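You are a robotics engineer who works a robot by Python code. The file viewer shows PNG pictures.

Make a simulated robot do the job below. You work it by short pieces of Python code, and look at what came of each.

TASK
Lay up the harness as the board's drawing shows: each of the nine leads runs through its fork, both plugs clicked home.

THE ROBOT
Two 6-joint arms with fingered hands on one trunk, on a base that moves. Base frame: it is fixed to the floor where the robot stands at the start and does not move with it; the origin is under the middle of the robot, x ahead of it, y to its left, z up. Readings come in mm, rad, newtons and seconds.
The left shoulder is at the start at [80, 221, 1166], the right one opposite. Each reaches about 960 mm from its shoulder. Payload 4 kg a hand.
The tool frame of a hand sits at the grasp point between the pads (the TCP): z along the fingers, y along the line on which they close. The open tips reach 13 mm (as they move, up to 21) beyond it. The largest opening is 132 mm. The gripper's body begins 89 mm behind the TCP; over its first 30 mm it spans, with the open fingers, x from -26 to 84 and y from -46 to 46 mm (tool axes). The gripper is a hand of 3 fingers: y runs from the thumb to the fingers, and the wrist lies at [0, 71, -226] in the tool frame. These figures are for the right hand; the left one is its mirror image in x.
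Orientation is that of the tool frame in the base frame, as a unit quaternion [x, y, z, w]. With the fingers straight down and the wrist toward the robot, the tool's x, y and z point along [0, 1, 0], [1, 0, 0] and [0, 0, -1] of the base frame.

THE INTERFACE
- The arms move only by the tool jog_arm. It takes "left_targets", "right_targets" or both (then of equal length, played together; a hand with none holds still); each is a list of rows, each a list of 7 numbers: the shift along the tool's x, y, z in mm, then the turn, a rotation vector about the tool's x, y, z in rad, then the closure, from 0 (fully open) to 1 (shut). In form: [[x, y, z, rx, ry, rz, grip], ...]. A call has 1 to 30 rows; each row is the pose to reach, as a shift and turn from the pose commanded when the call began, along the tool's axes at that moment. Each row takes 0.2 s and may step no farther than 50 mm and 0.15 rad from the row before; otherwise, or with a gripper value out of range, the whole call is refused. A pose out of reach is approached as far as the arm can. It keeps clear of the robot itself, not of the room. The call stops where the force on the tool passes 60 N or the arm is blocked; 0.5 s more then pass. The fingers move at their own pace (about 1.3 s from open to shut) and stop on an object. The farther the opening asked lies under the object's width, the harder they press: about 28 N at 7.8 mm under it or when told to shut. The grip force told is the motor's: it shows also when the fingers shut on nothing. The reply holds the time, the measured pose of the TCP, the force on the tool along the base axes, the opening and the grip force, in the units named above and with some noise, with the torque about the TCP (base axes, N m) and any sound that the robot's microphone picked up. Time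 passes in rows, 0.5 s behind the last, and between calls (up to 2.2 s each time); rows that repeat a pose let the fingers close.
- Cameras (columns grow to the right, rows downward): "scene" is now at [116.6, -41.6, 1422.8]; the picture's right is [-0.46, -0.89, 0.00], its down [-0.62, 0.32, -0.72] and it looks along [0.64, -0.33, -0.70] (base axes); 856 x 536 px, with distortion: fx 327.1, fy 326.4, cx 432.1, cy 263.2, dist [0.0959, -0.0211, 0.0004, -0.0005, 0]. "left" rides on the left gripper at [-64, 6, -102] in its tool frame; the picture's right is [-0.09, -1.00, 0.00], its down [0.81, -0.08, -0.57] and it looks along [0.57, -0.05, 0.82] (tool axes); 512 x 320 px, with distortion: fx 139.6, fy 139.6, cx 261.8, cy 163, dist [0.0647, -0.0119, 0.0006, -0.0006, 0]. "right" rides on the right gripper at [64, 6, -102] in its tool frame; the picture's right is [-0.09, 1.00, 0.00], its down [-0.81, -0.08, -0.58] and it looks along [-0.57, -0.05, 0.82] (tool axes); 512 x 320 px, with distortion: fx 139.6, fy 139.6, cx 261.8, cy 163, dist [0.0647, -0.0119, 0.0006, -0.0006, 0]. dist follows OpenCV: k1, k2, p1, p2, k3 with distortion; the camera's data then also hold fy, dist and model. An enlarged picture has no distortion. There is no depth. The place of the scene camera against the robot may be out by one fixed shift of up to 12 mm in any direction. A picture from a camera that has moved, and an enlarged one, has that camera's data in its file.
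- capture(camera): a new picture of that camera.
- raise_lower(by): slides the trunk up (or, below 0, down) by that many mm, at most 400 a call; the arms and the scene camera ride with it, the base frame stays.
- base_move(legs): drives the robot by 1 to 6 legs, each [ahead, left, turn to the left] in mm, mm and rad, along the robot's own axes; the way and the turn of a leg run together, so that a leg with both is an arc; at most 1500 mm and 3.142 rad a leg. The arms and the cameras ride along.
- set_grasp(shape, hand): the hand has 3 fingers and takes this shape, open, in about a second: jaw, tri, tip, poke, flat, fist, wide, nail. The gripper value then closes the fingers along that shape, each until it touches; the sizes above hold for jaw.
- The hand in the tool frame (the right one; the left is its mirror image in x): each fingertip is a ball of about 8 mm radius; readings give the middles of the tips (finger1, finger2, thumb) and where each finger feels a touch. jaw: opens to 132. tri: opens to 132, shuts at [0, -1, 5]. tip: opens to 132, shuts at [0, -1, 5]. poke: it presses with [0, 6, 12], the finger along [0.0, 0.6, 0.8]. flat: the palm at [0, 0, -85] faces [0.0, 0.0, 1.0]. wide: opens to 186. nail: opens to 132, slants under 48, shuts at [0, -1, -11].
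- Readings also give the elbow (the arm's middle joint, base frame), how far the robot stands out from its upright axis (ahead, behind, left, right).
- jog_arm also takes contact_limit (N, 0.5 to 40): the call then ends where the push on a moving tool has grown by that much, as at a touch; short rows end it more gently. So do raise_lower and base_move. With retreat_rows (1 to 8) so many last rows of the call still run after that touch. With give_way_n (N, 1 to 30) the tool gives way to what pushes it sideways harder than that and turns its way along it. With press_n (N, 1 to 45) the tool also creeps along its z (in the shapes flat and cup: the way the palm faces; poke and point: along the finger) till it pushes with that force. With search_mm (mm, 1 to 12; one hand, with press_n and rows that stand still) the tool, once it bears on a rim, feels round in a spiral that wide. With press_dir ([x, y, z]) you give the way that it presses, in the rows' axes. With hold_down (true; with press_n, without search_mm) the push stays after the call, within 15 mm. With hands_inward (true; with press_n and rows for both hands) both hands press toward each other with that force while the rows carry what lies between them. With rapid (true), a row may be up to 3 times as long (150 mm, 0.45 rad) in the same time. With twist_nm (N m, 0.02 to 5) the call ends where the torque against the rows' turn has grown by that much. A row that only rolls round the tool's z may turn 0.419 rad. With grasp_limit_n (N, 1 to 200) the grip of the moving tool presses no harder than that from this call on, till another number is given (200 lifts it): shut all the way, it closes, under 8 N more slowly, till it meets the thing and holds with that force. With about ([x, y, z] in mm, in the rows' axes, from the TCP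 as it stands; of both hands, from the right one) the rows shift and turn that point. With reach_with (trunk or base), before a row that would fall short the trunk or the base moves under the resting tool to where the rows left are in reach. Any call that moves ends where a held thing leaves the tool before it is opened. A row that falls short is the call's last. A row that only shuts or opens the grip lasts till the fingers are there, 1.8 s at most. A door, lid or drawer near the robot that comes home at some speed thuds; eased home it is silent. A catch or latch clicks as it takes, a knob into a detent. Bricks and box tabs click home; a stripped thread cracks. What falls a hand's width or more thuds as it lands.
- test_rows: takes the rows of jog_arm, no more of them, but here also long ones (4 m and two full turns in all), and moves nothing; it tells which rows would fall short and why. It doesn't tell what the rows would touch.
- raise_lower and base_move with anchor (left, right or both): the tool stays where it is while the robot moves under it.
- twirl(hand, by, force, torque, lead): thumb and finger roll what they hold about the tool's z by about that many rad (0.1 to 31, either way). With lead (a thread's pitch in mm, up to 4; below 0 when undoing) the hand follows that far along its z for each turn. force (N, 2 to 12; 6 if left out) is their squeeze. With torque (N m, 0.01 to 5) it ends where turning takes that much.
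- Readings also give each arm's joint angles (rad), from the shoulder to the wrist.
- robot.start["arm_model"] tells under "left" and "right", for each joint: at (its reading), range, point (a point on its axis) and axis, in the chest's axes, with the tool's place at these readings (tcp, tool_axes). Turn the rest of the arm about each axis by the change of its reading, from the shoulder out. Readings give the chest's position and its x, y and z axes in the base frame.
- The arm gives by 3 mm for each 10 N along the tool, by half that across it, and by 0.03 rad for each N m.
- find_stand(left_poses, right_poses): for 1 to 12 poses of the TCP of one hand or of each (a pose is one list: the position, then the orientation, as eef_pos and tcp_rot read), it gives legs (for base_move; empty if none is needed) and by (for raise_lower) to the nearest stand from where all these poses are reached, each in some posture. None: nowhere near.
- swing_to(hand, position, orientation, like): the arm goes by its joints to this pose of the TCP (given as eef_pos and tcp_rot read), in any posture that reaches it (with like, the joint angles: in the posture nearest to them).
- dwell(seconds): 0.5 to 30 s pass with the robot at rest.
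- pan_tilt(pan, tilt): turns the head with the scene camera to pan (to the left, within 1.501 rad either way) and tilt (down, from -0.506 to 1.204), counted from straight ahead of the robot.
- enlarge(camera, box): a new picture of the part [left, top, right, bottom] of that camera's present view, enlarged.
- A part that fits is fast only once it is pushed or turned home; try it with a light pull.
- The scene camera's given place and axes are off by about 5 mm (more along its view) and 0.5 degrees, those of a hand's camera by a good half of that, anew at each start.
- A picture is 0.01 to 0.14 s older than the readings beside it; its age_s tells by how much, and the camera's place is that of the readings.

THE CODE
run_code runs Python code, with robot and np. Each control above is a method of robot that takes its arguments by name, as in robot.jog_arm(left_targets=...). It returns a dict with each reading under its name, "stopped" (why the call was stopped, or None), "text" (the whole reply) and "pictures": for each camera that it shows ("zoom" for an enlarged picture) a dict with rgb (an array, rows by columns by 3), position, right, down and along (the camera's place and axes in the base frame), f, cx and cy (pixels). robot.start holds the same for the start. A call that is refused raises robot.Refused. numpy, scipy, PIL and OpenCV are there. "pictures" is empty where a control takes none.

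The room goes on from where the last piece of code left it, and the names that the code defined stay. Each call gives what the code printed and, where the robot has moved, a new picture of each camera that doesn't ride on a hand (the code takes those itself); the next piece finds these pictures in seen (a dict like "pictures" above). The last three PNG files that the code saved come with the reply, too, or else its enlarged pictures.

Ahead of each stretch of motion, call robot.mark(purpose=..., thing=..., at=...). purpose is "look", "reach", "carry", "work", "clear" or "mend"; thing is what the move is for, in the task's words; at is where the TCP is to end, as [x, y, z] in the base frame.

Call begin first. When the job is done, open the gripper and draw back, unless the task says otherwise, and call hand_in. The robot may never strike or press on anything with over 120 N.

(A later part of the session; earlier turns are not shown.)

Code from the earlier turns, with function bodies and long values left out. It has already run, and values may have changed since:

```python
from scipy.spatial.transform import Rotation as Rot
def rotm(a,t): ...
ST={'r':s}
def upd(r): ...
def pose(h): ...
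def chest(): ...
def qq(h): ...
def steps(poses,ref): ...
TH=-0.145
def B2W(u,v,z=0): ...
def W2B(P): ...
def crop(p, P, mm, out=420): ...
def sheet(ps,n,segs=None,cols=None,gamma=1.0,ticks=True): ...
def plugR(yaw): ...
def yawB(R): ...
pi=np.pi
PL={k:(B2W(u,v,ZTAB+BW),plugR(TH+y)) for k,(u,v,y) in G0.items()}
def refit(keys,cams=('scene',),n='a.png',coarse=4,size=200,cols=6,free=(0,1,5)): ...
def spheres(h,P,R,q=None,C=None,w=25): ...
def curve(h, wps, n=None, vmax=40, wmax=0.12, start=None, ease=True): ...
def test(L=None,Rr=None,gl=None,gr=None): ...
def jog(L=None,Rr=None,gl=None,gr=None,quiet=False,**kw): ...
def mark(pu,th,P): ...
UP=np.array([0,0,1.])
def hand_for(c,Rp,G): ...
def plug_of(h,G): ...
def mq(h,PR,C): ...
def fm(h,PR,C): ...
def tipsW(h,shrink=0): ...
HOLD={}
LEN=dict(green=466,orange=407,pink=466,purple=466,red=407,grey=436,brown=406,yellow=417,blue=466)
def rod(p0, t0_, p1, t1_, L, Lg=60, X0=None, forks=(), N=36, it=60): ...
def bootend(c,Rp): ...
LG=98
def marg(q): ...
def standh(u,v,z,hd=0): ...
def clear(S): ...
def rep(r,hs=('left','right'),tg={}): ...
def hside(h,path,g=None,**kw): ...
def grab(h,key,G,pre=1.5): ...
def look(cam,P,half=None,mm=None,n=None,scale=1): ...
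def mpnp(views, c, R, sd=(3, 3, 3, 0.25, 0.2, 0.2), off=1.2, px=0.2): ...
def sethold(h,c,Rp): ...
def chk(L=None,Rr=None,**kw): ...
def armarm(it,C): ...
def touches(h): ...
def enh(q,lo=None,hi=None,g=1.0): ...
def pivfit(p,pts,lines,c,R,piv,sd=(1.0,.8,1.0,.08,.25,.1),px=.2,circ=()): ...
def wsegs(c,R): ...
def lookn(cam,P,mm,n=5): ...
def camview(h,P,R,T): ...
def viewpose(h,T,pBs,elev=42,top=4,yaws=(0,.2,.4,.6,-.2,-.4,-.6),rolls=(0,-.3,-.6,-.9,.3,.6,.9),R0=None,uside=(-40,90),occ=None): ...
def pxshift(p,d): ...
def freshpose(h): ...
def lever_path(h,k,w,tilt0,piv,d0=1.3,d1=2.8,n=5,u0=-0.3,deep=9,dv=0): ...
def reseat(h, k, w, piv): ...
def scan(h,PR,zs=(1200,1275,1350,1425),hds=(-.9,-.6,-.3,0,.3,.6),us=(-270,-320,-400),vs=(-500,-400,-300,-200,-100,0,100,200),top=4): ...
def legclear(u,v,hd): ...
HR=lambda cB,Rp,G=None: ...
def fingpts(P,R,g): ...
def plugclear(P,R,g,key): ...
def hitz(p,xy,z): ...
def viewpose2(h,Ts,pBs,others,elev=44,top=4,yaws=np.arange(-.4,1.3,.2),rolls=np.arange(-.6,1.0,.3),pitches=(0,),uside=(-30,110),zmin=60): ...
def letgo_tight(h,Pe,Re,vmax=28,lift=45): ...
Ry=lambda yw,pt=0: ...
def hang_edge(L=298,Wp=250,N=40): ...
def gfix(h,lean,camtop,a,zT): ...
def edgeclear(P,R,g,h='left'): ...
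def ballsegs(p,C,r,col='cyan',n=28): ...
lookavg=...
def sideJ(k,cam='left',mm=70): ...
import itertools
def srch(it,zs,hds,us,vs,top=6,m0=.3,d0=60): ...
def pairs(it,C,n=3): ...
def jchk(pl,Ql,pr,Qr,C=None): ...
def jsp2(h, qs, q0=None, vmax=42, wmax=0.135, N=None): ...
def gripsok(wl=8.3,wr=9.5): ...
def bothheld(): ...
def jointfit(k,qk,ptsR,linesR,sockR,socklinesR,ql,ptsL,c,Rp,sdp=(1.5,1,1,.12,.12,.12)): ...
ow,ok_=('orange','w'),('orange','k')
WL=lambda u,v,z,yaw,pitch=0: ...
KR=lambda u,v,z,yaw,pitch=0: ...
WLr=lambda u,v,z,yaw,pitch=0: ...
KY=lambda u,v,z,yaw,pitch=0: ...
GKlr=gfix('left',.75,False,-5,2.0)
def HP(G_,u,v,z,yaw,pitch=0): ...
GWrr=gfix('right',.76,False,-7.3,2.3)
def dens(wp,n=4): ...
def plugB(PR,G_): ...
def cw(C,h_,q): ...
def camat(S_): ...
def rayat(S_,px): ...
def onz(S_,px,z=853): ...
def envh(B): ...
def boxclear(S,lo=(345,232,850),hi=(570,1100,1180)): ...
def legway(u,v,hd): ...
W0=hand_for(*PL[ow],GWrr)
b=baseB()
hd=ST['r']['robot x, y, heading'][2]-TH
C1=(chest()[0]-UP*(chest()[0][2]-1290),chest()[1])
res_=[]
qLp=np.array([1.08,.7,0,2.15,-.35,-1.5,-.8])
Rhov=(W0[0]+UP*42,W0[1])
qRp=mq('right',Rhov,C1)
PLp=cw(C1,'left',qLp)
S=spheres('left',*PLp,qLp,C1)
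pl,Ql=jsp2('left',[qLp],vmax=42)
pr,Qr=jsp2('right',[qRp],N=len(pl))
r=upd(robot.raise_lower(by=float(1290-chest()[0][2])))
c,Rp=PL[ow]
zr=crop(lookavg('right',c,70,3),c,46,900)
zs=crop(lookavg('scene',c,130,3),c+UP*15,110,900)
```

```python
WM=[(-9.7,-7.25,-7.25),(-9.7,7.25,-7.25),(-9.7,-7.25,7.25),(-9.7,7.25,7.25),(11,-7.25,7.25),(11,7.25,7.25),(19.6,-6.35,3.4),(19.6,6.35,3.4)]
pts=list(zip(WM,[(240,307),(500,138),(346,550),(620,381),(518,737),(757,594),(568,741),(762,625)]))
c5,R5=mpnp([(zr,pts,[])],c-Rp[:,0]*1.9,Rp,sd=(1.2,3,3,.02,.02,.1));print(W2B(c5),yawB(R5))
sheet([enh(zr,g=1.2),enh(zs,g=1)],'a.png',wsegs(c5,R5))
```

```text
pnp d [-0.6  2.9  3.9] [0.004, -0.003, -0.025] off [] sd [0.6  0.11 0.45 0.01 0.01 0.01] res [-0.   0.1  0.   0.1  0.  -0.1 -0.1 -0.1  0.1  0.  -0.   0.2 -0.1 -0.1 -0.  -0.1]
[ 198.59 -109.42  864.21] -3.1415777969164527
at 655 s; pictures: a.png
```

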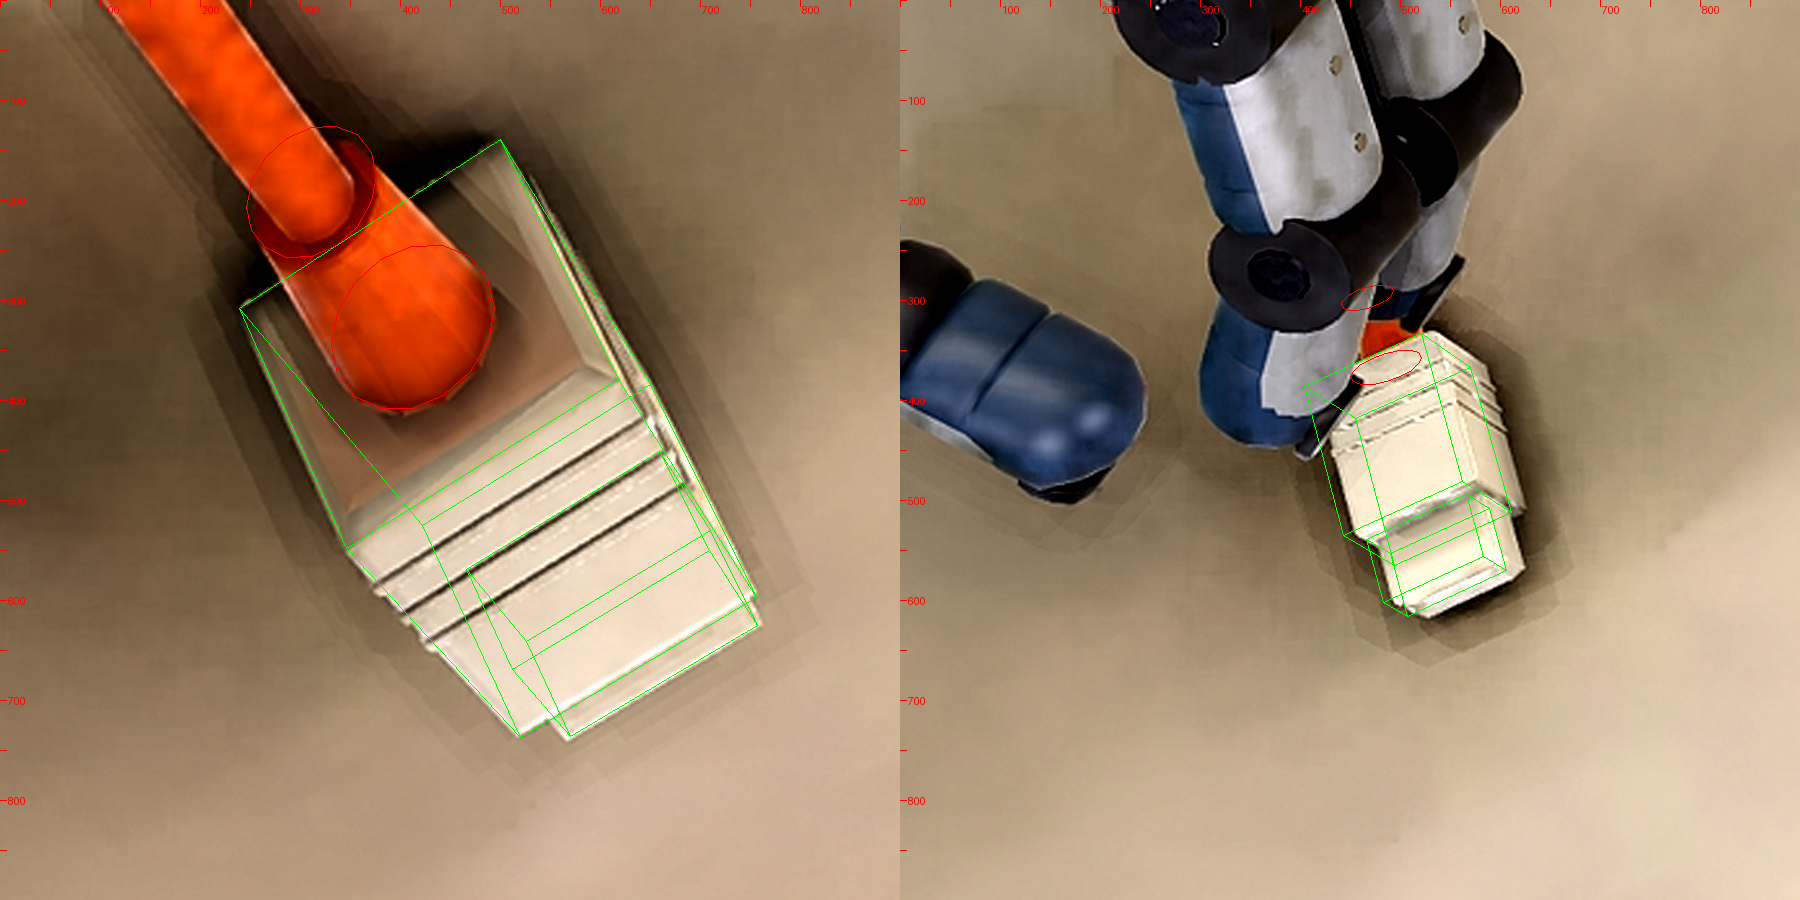

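```python
PL[ow]=(B2W(197.7,-109.4,862.8),plugR(TH+pi));Pg,Rg_=hand_for(*PL[ow],GWrr)
path=curve('right',[(Pg+UP*10,Rg_)],vmax=9);chk(None,path)
mark('reach','orange lead, white plug',Pg);r=jog(None,path,None,.835);print(freshpose('right'))
c,Rp=PL[ow];zr=crop(lookavg('right',c,70,3),c,50,900);zs=crop(lookavg('scene',c,130,3),c+UP*8,80,900)
sheet([enh(zr,g=1.2),enh(zs,g=1)],'a.png',wsegs(c,Rp)+sum([ballsegs(zs,t,8) for t,_ in tipsW('right')],[]))
```

```text
right 4 rows; joint margin 0.20@0 jump 0.03 clear tips -7@3 fingers 13 body 48 cam 31 arm 162 q_end [-1.01  0.95  0.    0.63  0.68 -1.62  2.76]
arm-arm 74@0
t 656.8 stopped  ['stops so far: 1']
  right [ 205.7 -103.2  879. ] F(uvz) [ 0.8 -0.3 -0.2] w 22.7 g 0.1 miss [ 1.7  1.3 -1.8] 0.013
[-0.3  0.6 -0.5]
at 657 s; pictures: scene, a.png
```

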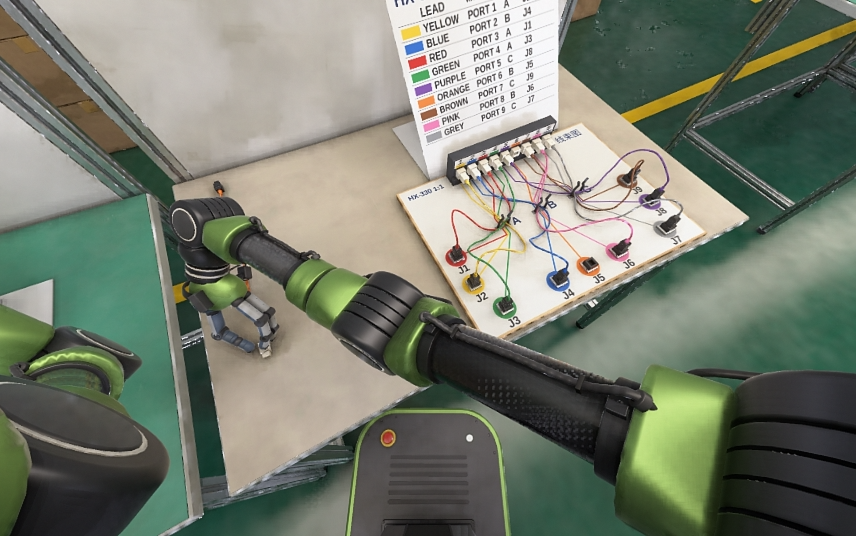

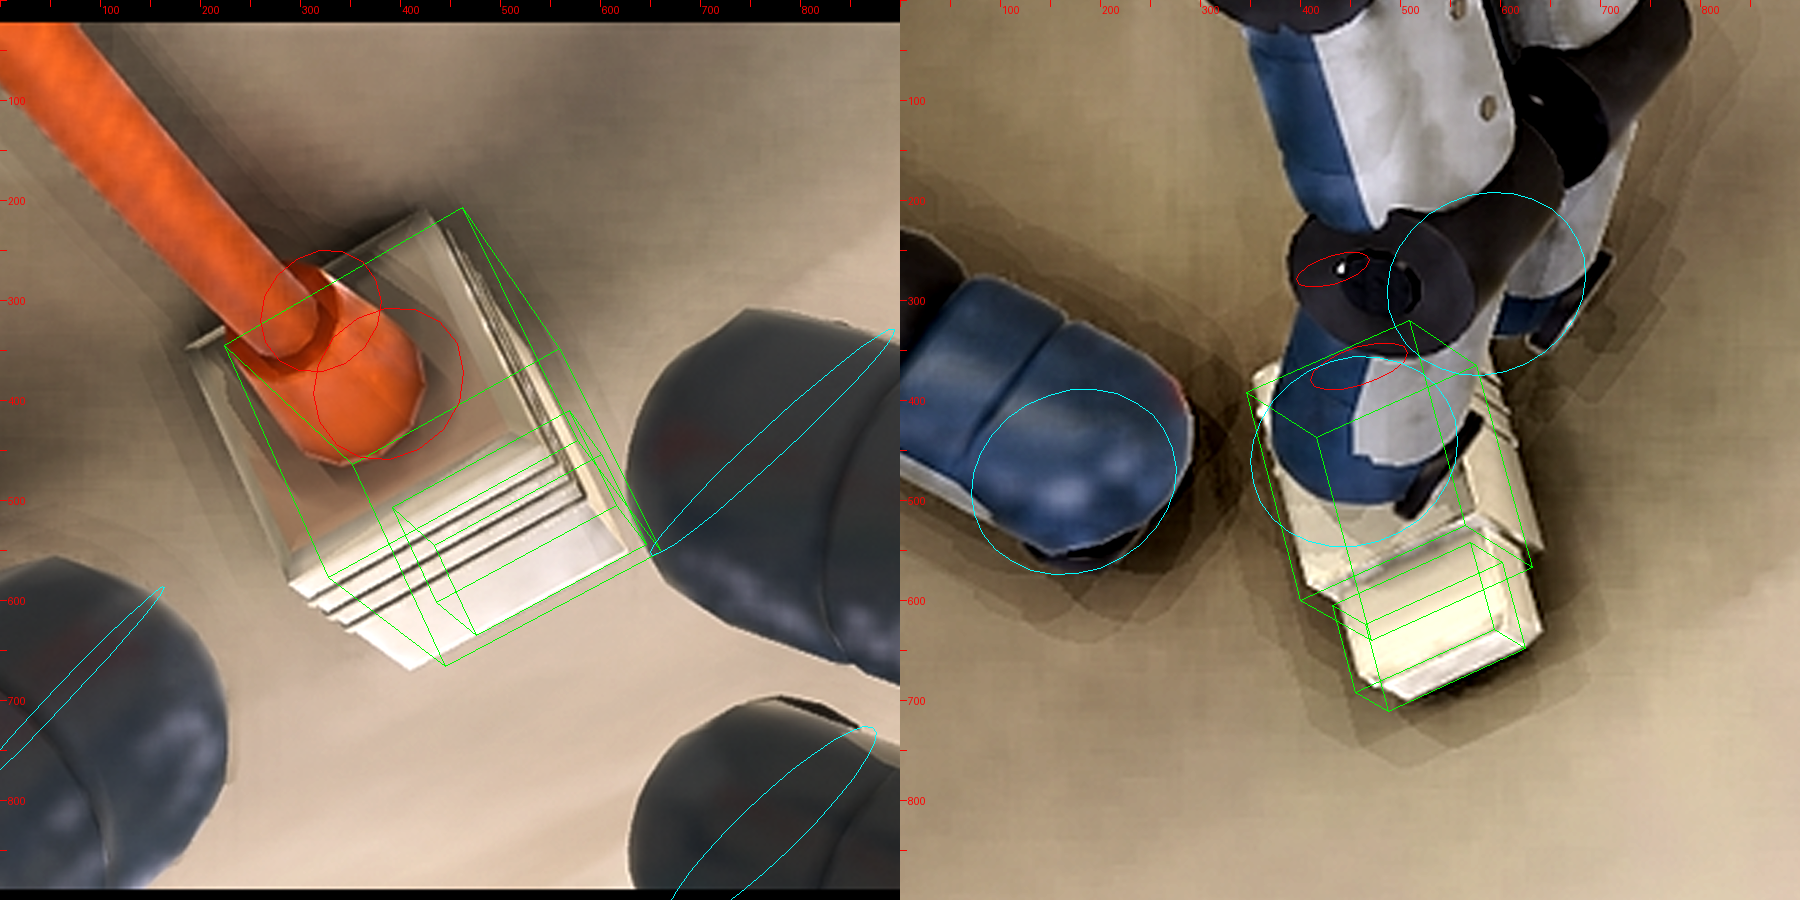

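```python
pts=list(zip([WM[i] for i in(0,1,2,4,5)],[(186,348),(428,207),(288,584),(411,670),(629,553)]))
c5,R5=mpnp([(zr,pts,[])],c+Rp[:,0]*1.8,Rp,sd=(.7,3,3,.02,.02,.1));print(W2B(c5),yawB(R5))
PL[ow]=(c5,plugR(TH+yawB(R5)))
grab('right',ow,GWrr);print(freshpose('right'));touches('right')
c,Rp=plug_of('right',HOLD['right']);qw=crop(lookavg('right',c,70,3),c+Rp[:,0]*3,40,1000);zs=crop(lookavg('scene',c,110,3),c+UP*4,70,800)
sheet([enh(qw,g=1.1)],'a.png');sheet([enh(qw,g=1.1),enh(zs)],'b.png',wsegs(c,Rp)+sum([ballsegs(zs,t,8) for t,_ in tipsW('right')],[]))
```

```text
pnp d [-1.7 -1.9 -0.9] [0.005, -0.001, 0.003] off [] sd [0.84 0.16 0.39 0.01 0.01 0.01] res [ 0.1  0.  -0.2  0.3  0.1 -0.2  0.1 -0.1 -0.1  0.1]
[ 197.61 -107.54  861.88] -3.1382093312384356
t 659.0 stopped stopped in row 9 (right hand): the force on the tool changed by as much as  ['right_touch: [-, -, [5.1, -20.3, 14.9]]', 'stops so far: 1']
  right [ 201.8 -105.5  873.3] F(uvz) [ 0.1 -0.8  0.4] w 17.5 g 0.1 miss [-2.1 -2.8  7.3] 0.005
touch at 3.4 over the planned grasp
t 660.7 stopped  ['right_touch: [[9.9, 9.8, 3.9], [-7.1, -0.7, 10.7], [2.8, -3.6, 2.2]]', 'stops so far: 1']
  right [ 202.8 -103.7  873.1] F(uvz) [-0.3  0.9  1.6] w 10.5 g 15.5 miss [1.1 1.8 2.3] 0.0
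[[-6.1, 14.0, 5.4], [4.0, -6.3, 19.1], [-6.7, -12.3, 8.4]]
[-0.5 -0.9  0. ]
right contacts on plug [[-6.8, 9.5, 5.9], [6.8, -6.5, 7.6], [-6.5, -5.7, 6.7]]
at 661 s; pictures: scene, a.png, b.png
```

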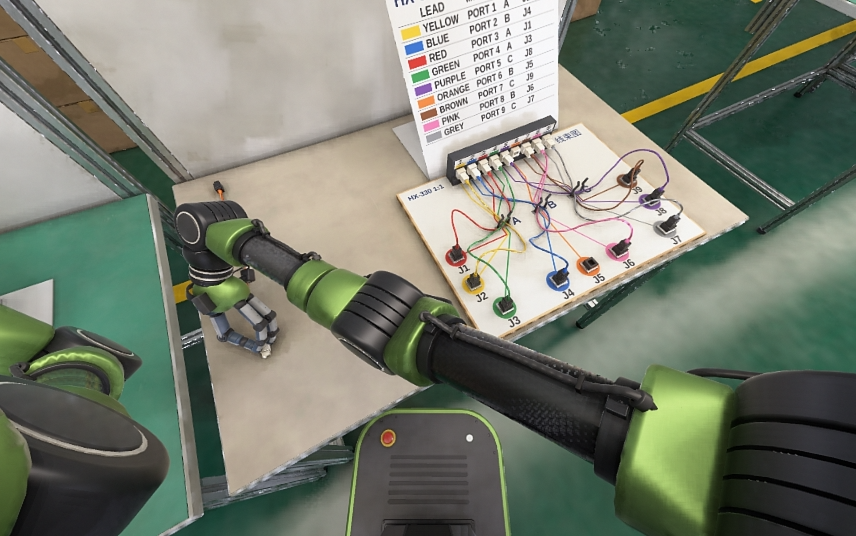

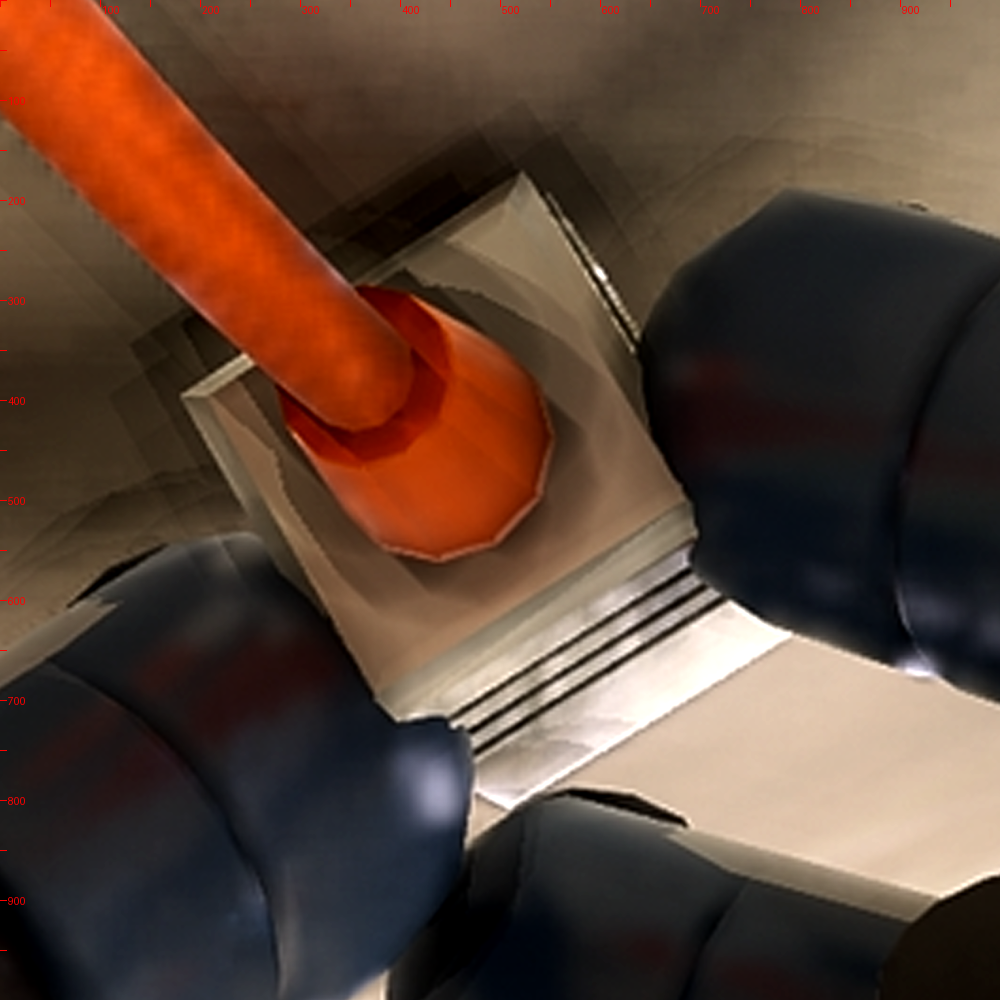

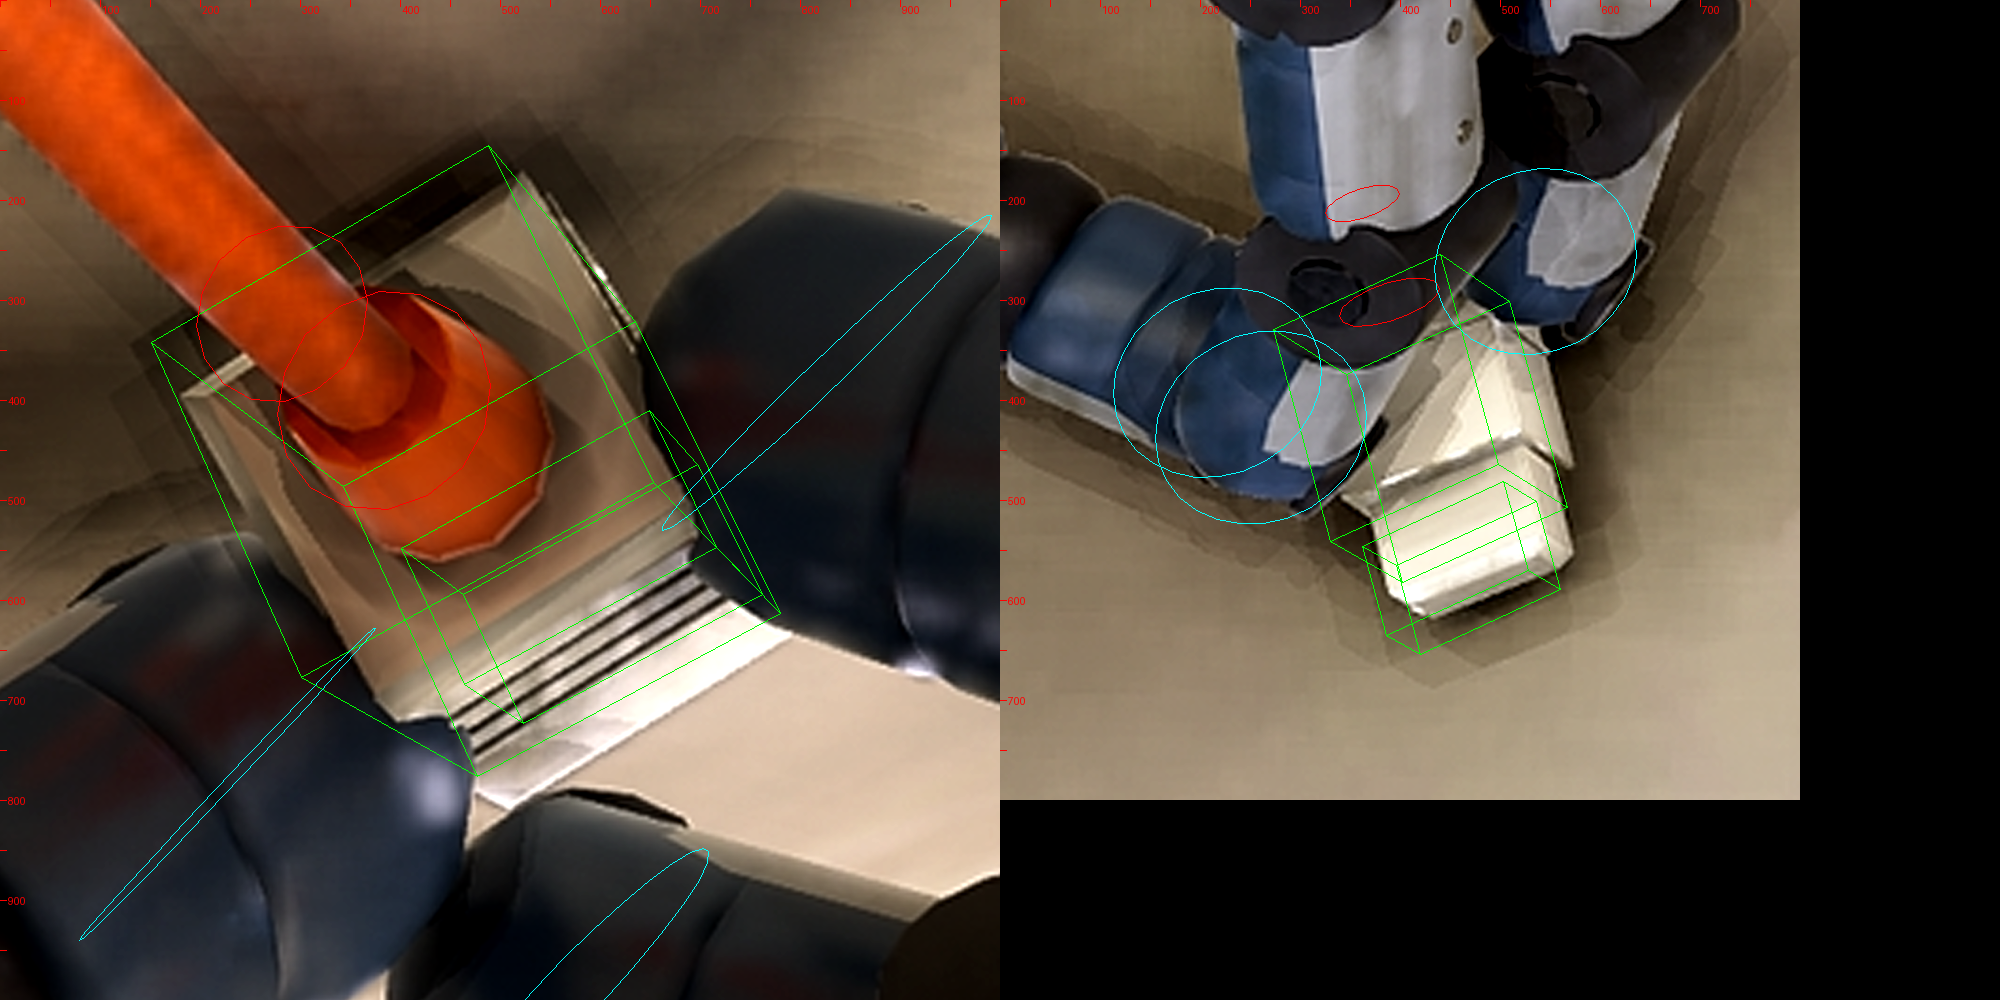

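```python
pts=[(WM[0],(181,395)),(WM[1],(523,171)),(WM[4],(510,808))]
lines=[(WM[2],WM[3],[(402,716),(697,538)]),(WM[4],WM[5],[(793,634)]),(WM[0],WM[2],[(256,533)]),(WM[1],WM[3],[(640,362)]),(WM[2],WM[4],[(474,791)])]
c3,R3=pivfit(qw,pts,lines,c+UP*1.5,Rp,(-6.5,0,4),sd=(1,1.5,2.,.15,.1,.1));sethold('right',c3,R3);touches('right');print(W2B(c3),Rot.from_matrix(Rp.T@R3).as_rotvec().round(3).tolist(),ST['r']['right_fingertips'])
sheet([enh(qw,g=1.1),enh(zs)],'b.png',wsegs(c3,R3))
```

```text
pivot shift [-1.7  1.6  1.6] turn [-0.071, 0.069, -0.042] sd [0.77 0.18 0.31 0.01 0.01 0.01] res [ 0.1  0.   0.   0.2 -0.1 -0.  -0.   0.2 -0.   0.1 -0.2  0.1]
tips [[-4.9, 12.6, 3.4], [5.2, -8.2, 16.2], [-4.4, -13.8, 4.4]]
right contacts on plug [[-5.4, 8.1, 3.5], [8.8, -7.5, 5.0], [-4.4, -7.2, 3.3]]
[ 199.19 -109.39  864.57] [-0.071, 0.069, -0.042] [[11.6, 13.9, 5.1], [-12.0, 2.8, 0.5], [-0.8, -9.0, 0.3]]
at 661 s; pictures: b.png
```

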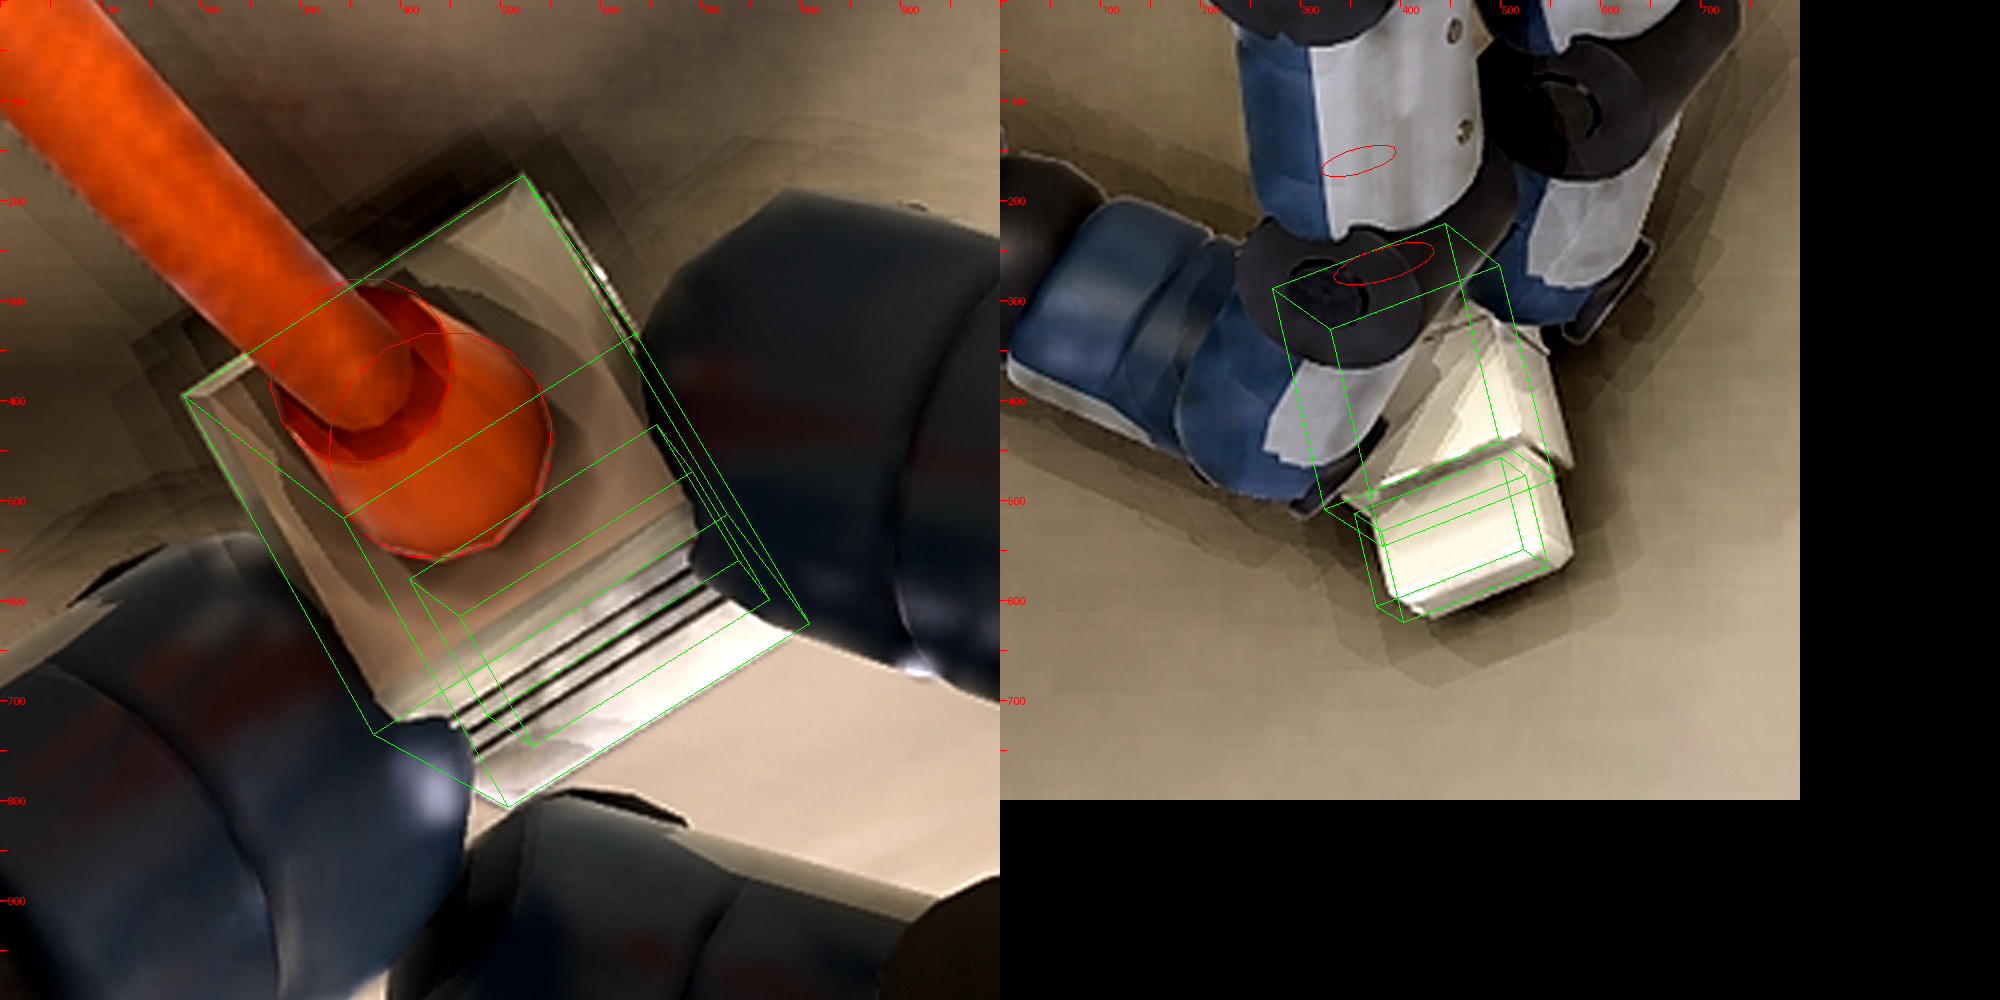

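```python
P,R=pose('right');M=c3+R3@[-4.7,0,3.5];xa=Rp[:,0];ya=Rp[:,1];Q=Rot.from_rotvec(-ya*.055).as_matrix()
Pn=M+Q@(P-M)-xa*2.9;Rn=Q@R;print(Rp.T@(Pn-P),np.arcsin(Rn[:,2]@xa),np.arcsin(R[:,2]@xa))
mark('mend','orange lead, white plug',Pn)
rows=[(P+UP*1.0,R),(P+UP*1.5,R),(Pn+UP*1.2,Rn),(Pn-UP*.3,Rn),(Pn-UP*.8,Rn),(Pn-UP*1.3,Rn),(Pn-UP*1.6,Rn),(Pn-UP*1.6,Rn)]
r=hside('right',rows,[.88,.86,.86,.86,.86,.92,1,1],grasp_limit_n=22);print(freshpose('right'),ST['r']['right_fingertips'])
c=c3-UP*1.0;Rp=plugR(TH+pi-.04);sethold('right',c,Rp);touches('right')
qw=crop(lookavg('right',c,70,3),c+Rp[:,0]*3,40,1000);zs=crop(lookavg('scene',c,110,3),c+UP*4,70,800)
sheet([enh(qw,g=1.1)],'a.png');sheet([enh(qw,g=1.1),enh(zs)],'b.png',wsegs(c,Rp))
```

```text
[-3.16 -0.    0.06] 0.815405144627025 0.7608252752184244
t 664.3 stopped  ['right_touch: [[9.4, 10.1, 5.3], [-7.6, 1.6, 10.5], [1.2, -4.1, 3.0]]', 'stops so far: 1']
  right [ 206.8 -105.1  870.3] F(uvz) [0.3 1.  2.5] w 10.4 g 21.8 miss [ 1.3 -0.6 -1.3] 0.004
[ 0.   0.8 -0.2] [[11.6, 13.9, 5.1], [-11.8, 5.2, 2.1], [-0.3, -8.9, 2.3]]
tips [[-8.8, 12.5, 0.7], [2.9, -4.9, 14.6], [-7.2, -13.3, 2.0]]
right contacts on plug [[-7.9, 8.2, 0.6], [5.6, -5.6, 4.9], [-6.8, -8.3, 2.3]]
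at 664 s; pictures: scene, a.png, b.png
```

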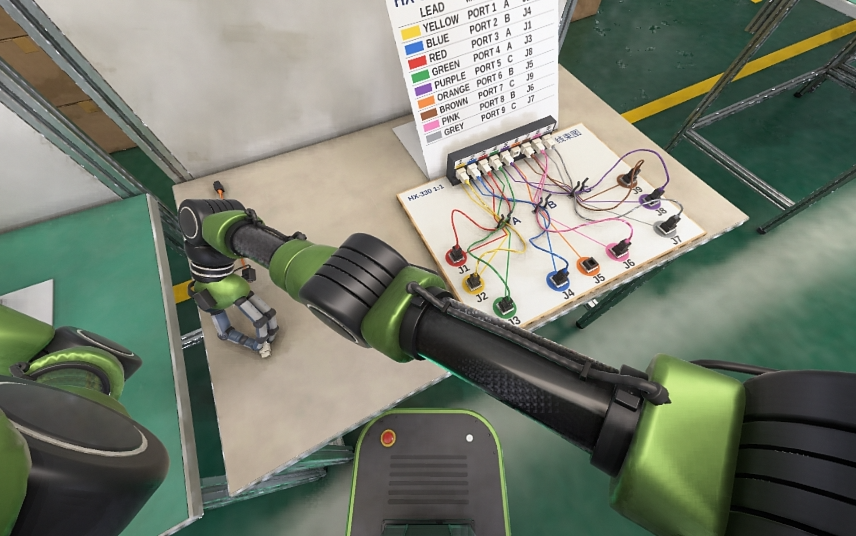

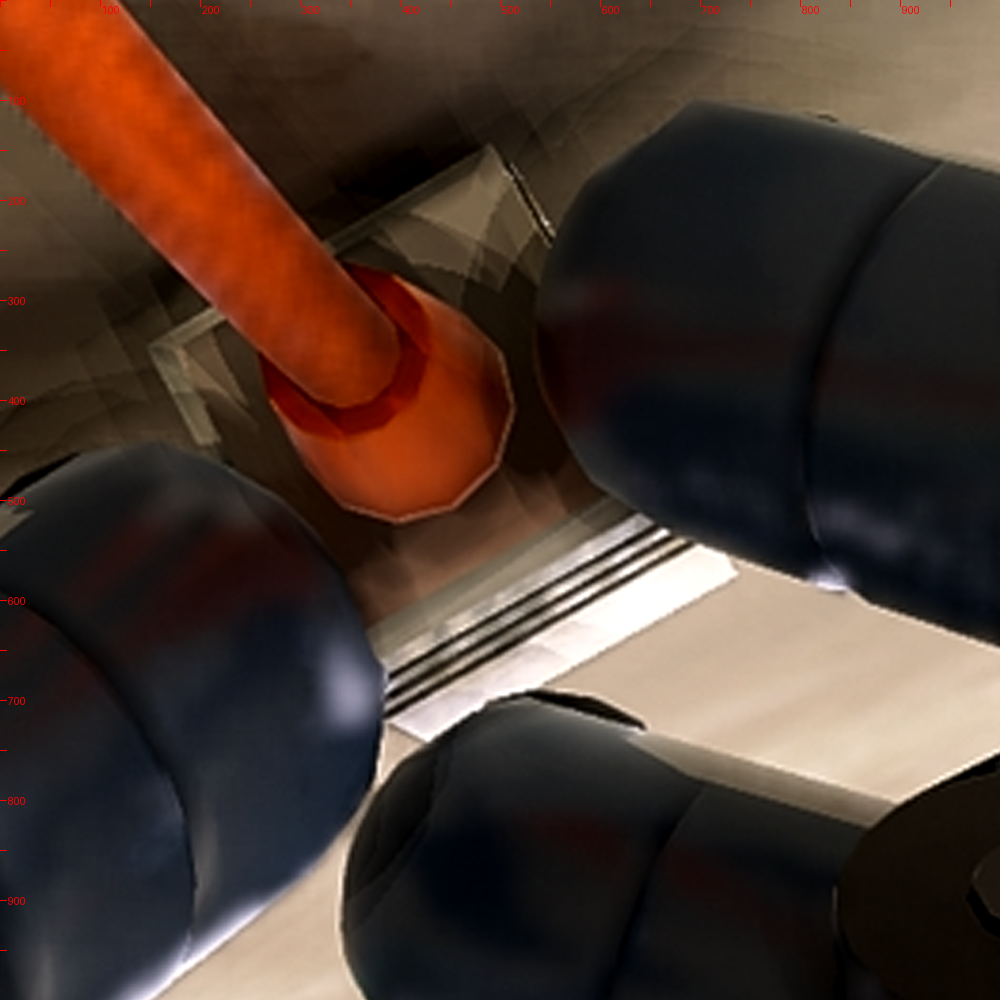

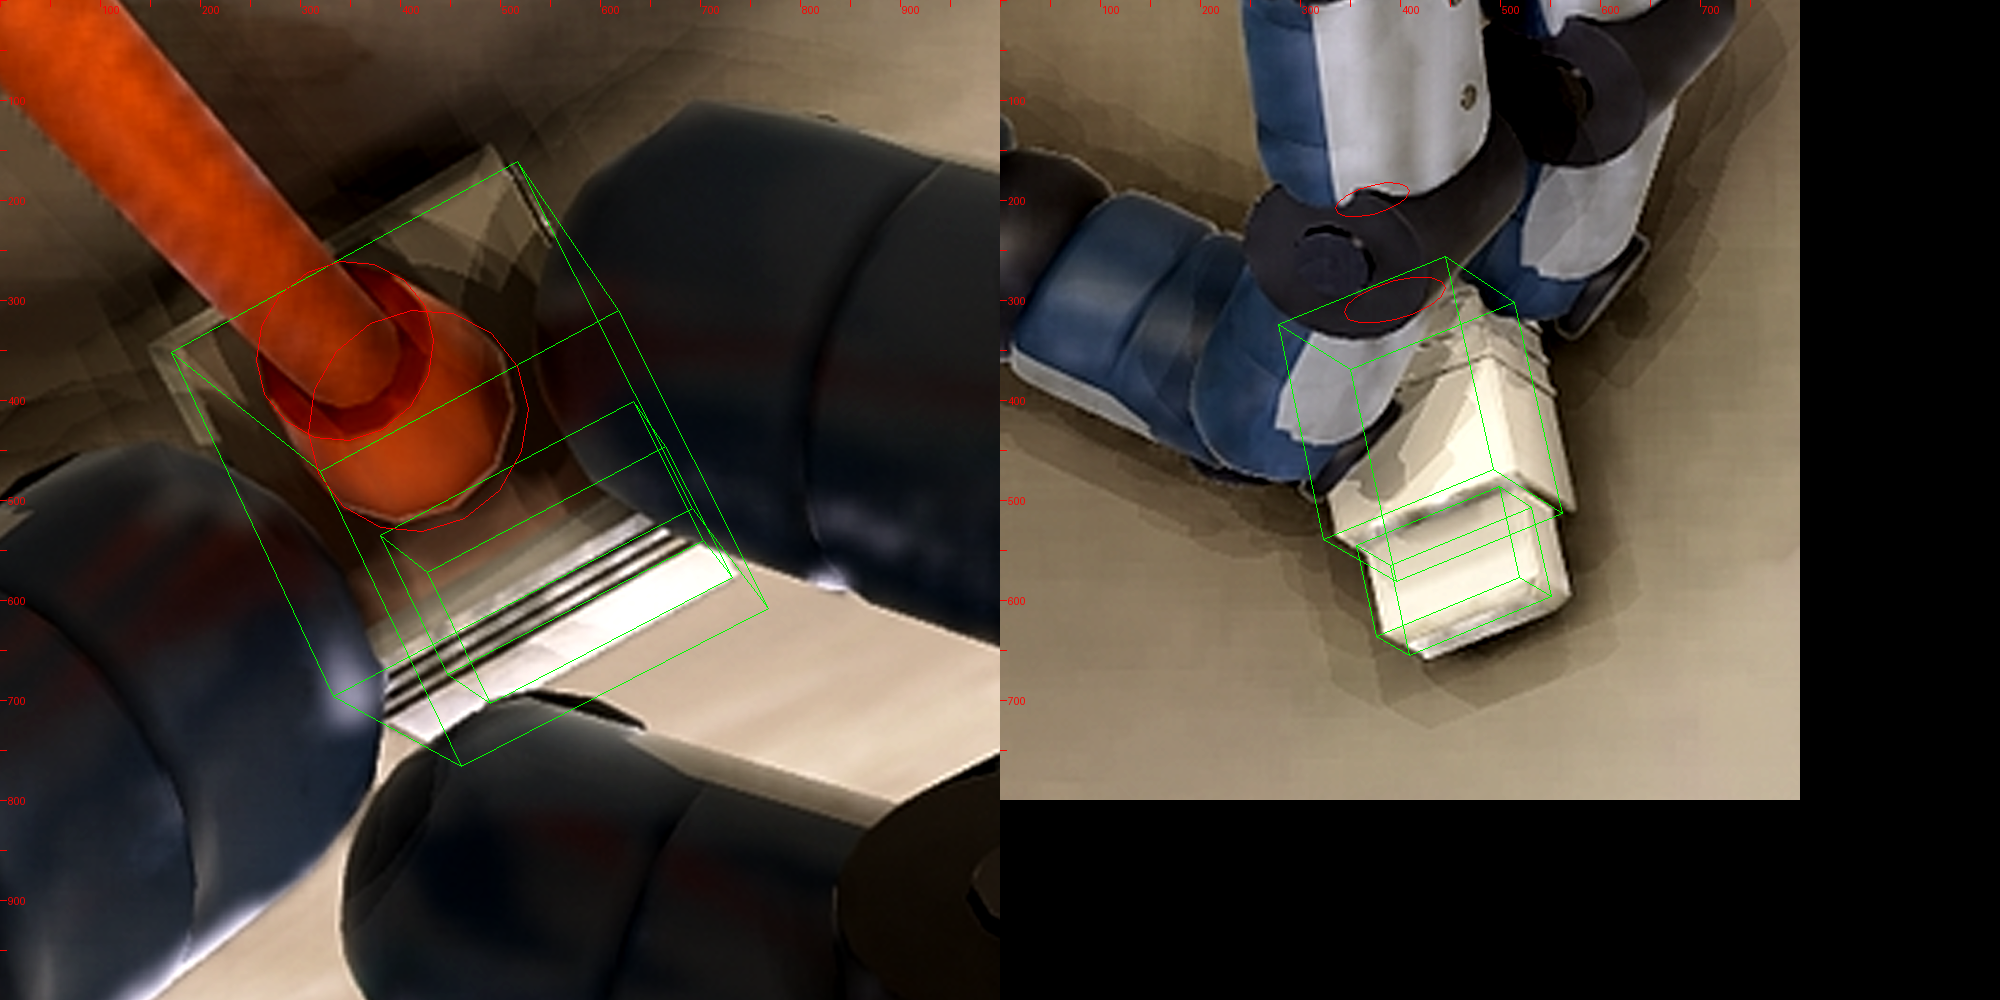

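```python
pts=[(WM[0],(149,347)),(WM[1],(492,145)),(WM[4],(428,741)),(WM[5],(738,573))]
lines=[(WM[2],WM[3],[(385,657),(630,513)]),(WM[0],WM[2],[(198,442)]),(WM[1],WM[3],[(548,243)]),(WM[2],WM[4],[(388,722)])]
c3,R3=pivfit(qw,pts,lines,c,Rp,(-7.5,0,2),sd=(.8,1.5,2.,.15,.1,.1));sethold('right',c3,R3);touches('right');print(W2B(c3),qq('right'),chest()[0])
C2=(chest()[0]+UP*(1400-chest()[0][2]),chest()[1]);Hw=HOLD['right']
out=[]
for u,v,z,yw,pt in itertools.product(range(380,560,40),range(-440,-360,35),(890,),np.arange(-.9,.2,.2),(0,.2)):
    Wm=HP(Hw,u,v,z,yw,pt);m=marg(mq('right',Wm,C2))
    if m<.15: continue
    aa=min(armarm([('left',HP(GKlr,638,-122,860,y_)),('right',Wm)],C2) for y_ in(0.2,.7))
    cl=clear(spheres('right',*Wm,mq('right',Wm,C2),C2,w=14))
    X=rod(*bootend(B2W(u,v,z),plugR(TH+yw)@rotm([0,1,0],pt)),*bootend(B2W(642,-116,860),plugR(TH+.35)),LEN['orange']+2,LG,it=200);ten=(np.linalg.norm(np.diff(X,axis=0),axis=1).mean()-(LEN['orange']+2)/36)*3000
    out.append((round(min(m/.25,aa/55,cl[2:].min()/22),2),u,v,round(yw,1),pt,round(np.hypot(u-645,v+110)),round(m,2),round(aa),round(cl[2:].min()),round(ten)))
out.sort(key=lambda a:-a[0])
for x in out[:6]: print(x)
for x in [x for x in out if x[3]<-.2][:8]: print(x)
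print([fm('left',HP(GKlr,638,-122,860,y_),C2) for y_ in(0,.3,.6,.9)])
```

```text
pivot shift [-0.2 -0.3 -0.7] turn [-0.038, 0.055, -0.031] sd [0.59 0.14 0.21 0.01 0.01 0.01] res [-0.  -0.1 -0.  -0.   0.2  0.  -0.2  0.   0.  -0.2  0.  -0.1  0.1]
tips [[-9.0, 12.7, 1.8], [2.6, -4.8, 15.7], [-6.6, -13.1, 2.3]]
right contacts on plug [[-7.9, 8.4, 1.6], [5.7, -5.0, 6.2], [-6.4, -8.0, 2.8]]
[ 199.57 -108.84  862.43] [-1.    1.11  0.    0.24  0.71 -1.5   2.64] [ 194.2 -138.9 1290.3]
(np.float64(1.63), 380, -440, np.float64(-0.1), 0.2, 423, np.float64(0.45), 129, 36, 1463)
(np.float64(1.63), 380, -440, np.float64(0.1), 0.2, 423, np.float64(0.56), 155, 36, 1687)
(np.float64(1.63), 380, -405, np.float64(-0.1), 0.2, 397, np.float64(0.42), 97, 36, 579)
(np.float64(1.63), 380, -405, np.float64(0.1), 0.2, 397, np.float64(0.53), 122, 36, 717)
(np.float64(1.63), 380, -370, np.float64(0.1), 0.2, 371, np.float64(0.51), 90, 36, 289)
(np.float64(1.63), 420, -440, np.float64(-0.1), 0.2, 399, np.float64(0.5), 119, 36, 589)
(np.float64(1.63), 460, -440, np.float64(-0.3), 0.2, 378, np.float64(0.47), 92, 36, 136)
(np.float64(1.56), 420, -440, np.float64(-0.3), 0.2, 399, np.float64(0.39), 94, 36, 424)
(1.56, 500, -440, np.float64(-0.3), 0.2, 360, np.float64(0.44), 86, 36, 35)
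(np.float64(1.32), 380, -440, np.float64(-0.3), 0.2, 423, np.float64(0.33), 103, 36, 1210)
(np.float64(1.31), 380, -440, np.float64(-0.5), 0, 423, np.float64(0.35), 79, 29, 960)
(np.float64(1.31), 380, -440, np.float64(-0.3), 0, 423, np.float64(0.49), 106, 29, 1225)
(np.float64(1.31), 380, -405, np.float64(-0.3), 0, 397, np.float64(0.45), 73, 29, 421)
(np.float64(1.31), 420, -440, np.float64(-0.3), 0, 399, np.float64(0.54), 96, 29, 418)
['0.70 [0.4, 0.4, 1.2, -0.6, -1.3, -0.8]', '0.51 [0.3, 0.5, 1.1, -0.7, -1.5, -0.4]', '0.37 [0.2, 0.6, 0.8, -0.7, -1.6, -0.1]', '-9.00']
at 664 s; pictures: none, as the robot has not moved
```

```python
import inspect
from PIL import Image
ps={c:robot.capture(camera=c)['pictures'][c] for c in('scene','right','left')}
Image.fromarray(ps['scene']['rgb']).resize((1712,1072),Image.LANCZOS).save('/tmp/a.png')
Image.fromarray(ps['right']['rgb']).resize((1280,800),Image.LANCZOS).save('/tmp/b.png')
print(plugB(pose('right'),HOLD['right']),W2B(PL[ok_][0]),GKlr,GWrr,HOLD['right'])
```

```text
[ 200.   -109.    862.      3.07    0.05   -0.04] [ 645.1 -110.   860.3] (array([-3.99,  4.83,  7.68]), array([[ 0.69,  0.25,  0.68],
       [ 0.42, -0.91, -0.09],
       [ 0.59,  0.34, -0.73]]), -12.0) (array([-6.28, -4.87,  8.05]), array([[-0.68,  0.25,  0.69],
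       [ 0.42,  0.91,  0.09],
       [-0.6 ,  0.34, -0.72]]), 12.0) (array([-7.3 , -5.28,  7.14]), array([[-0.64,  0.14,  0.76],
       [ 0.39,  0.91,  0.17],
       [-0.66,  0.4 , -0.63]]))
at 664 s; pictures: a.png, b.png
```

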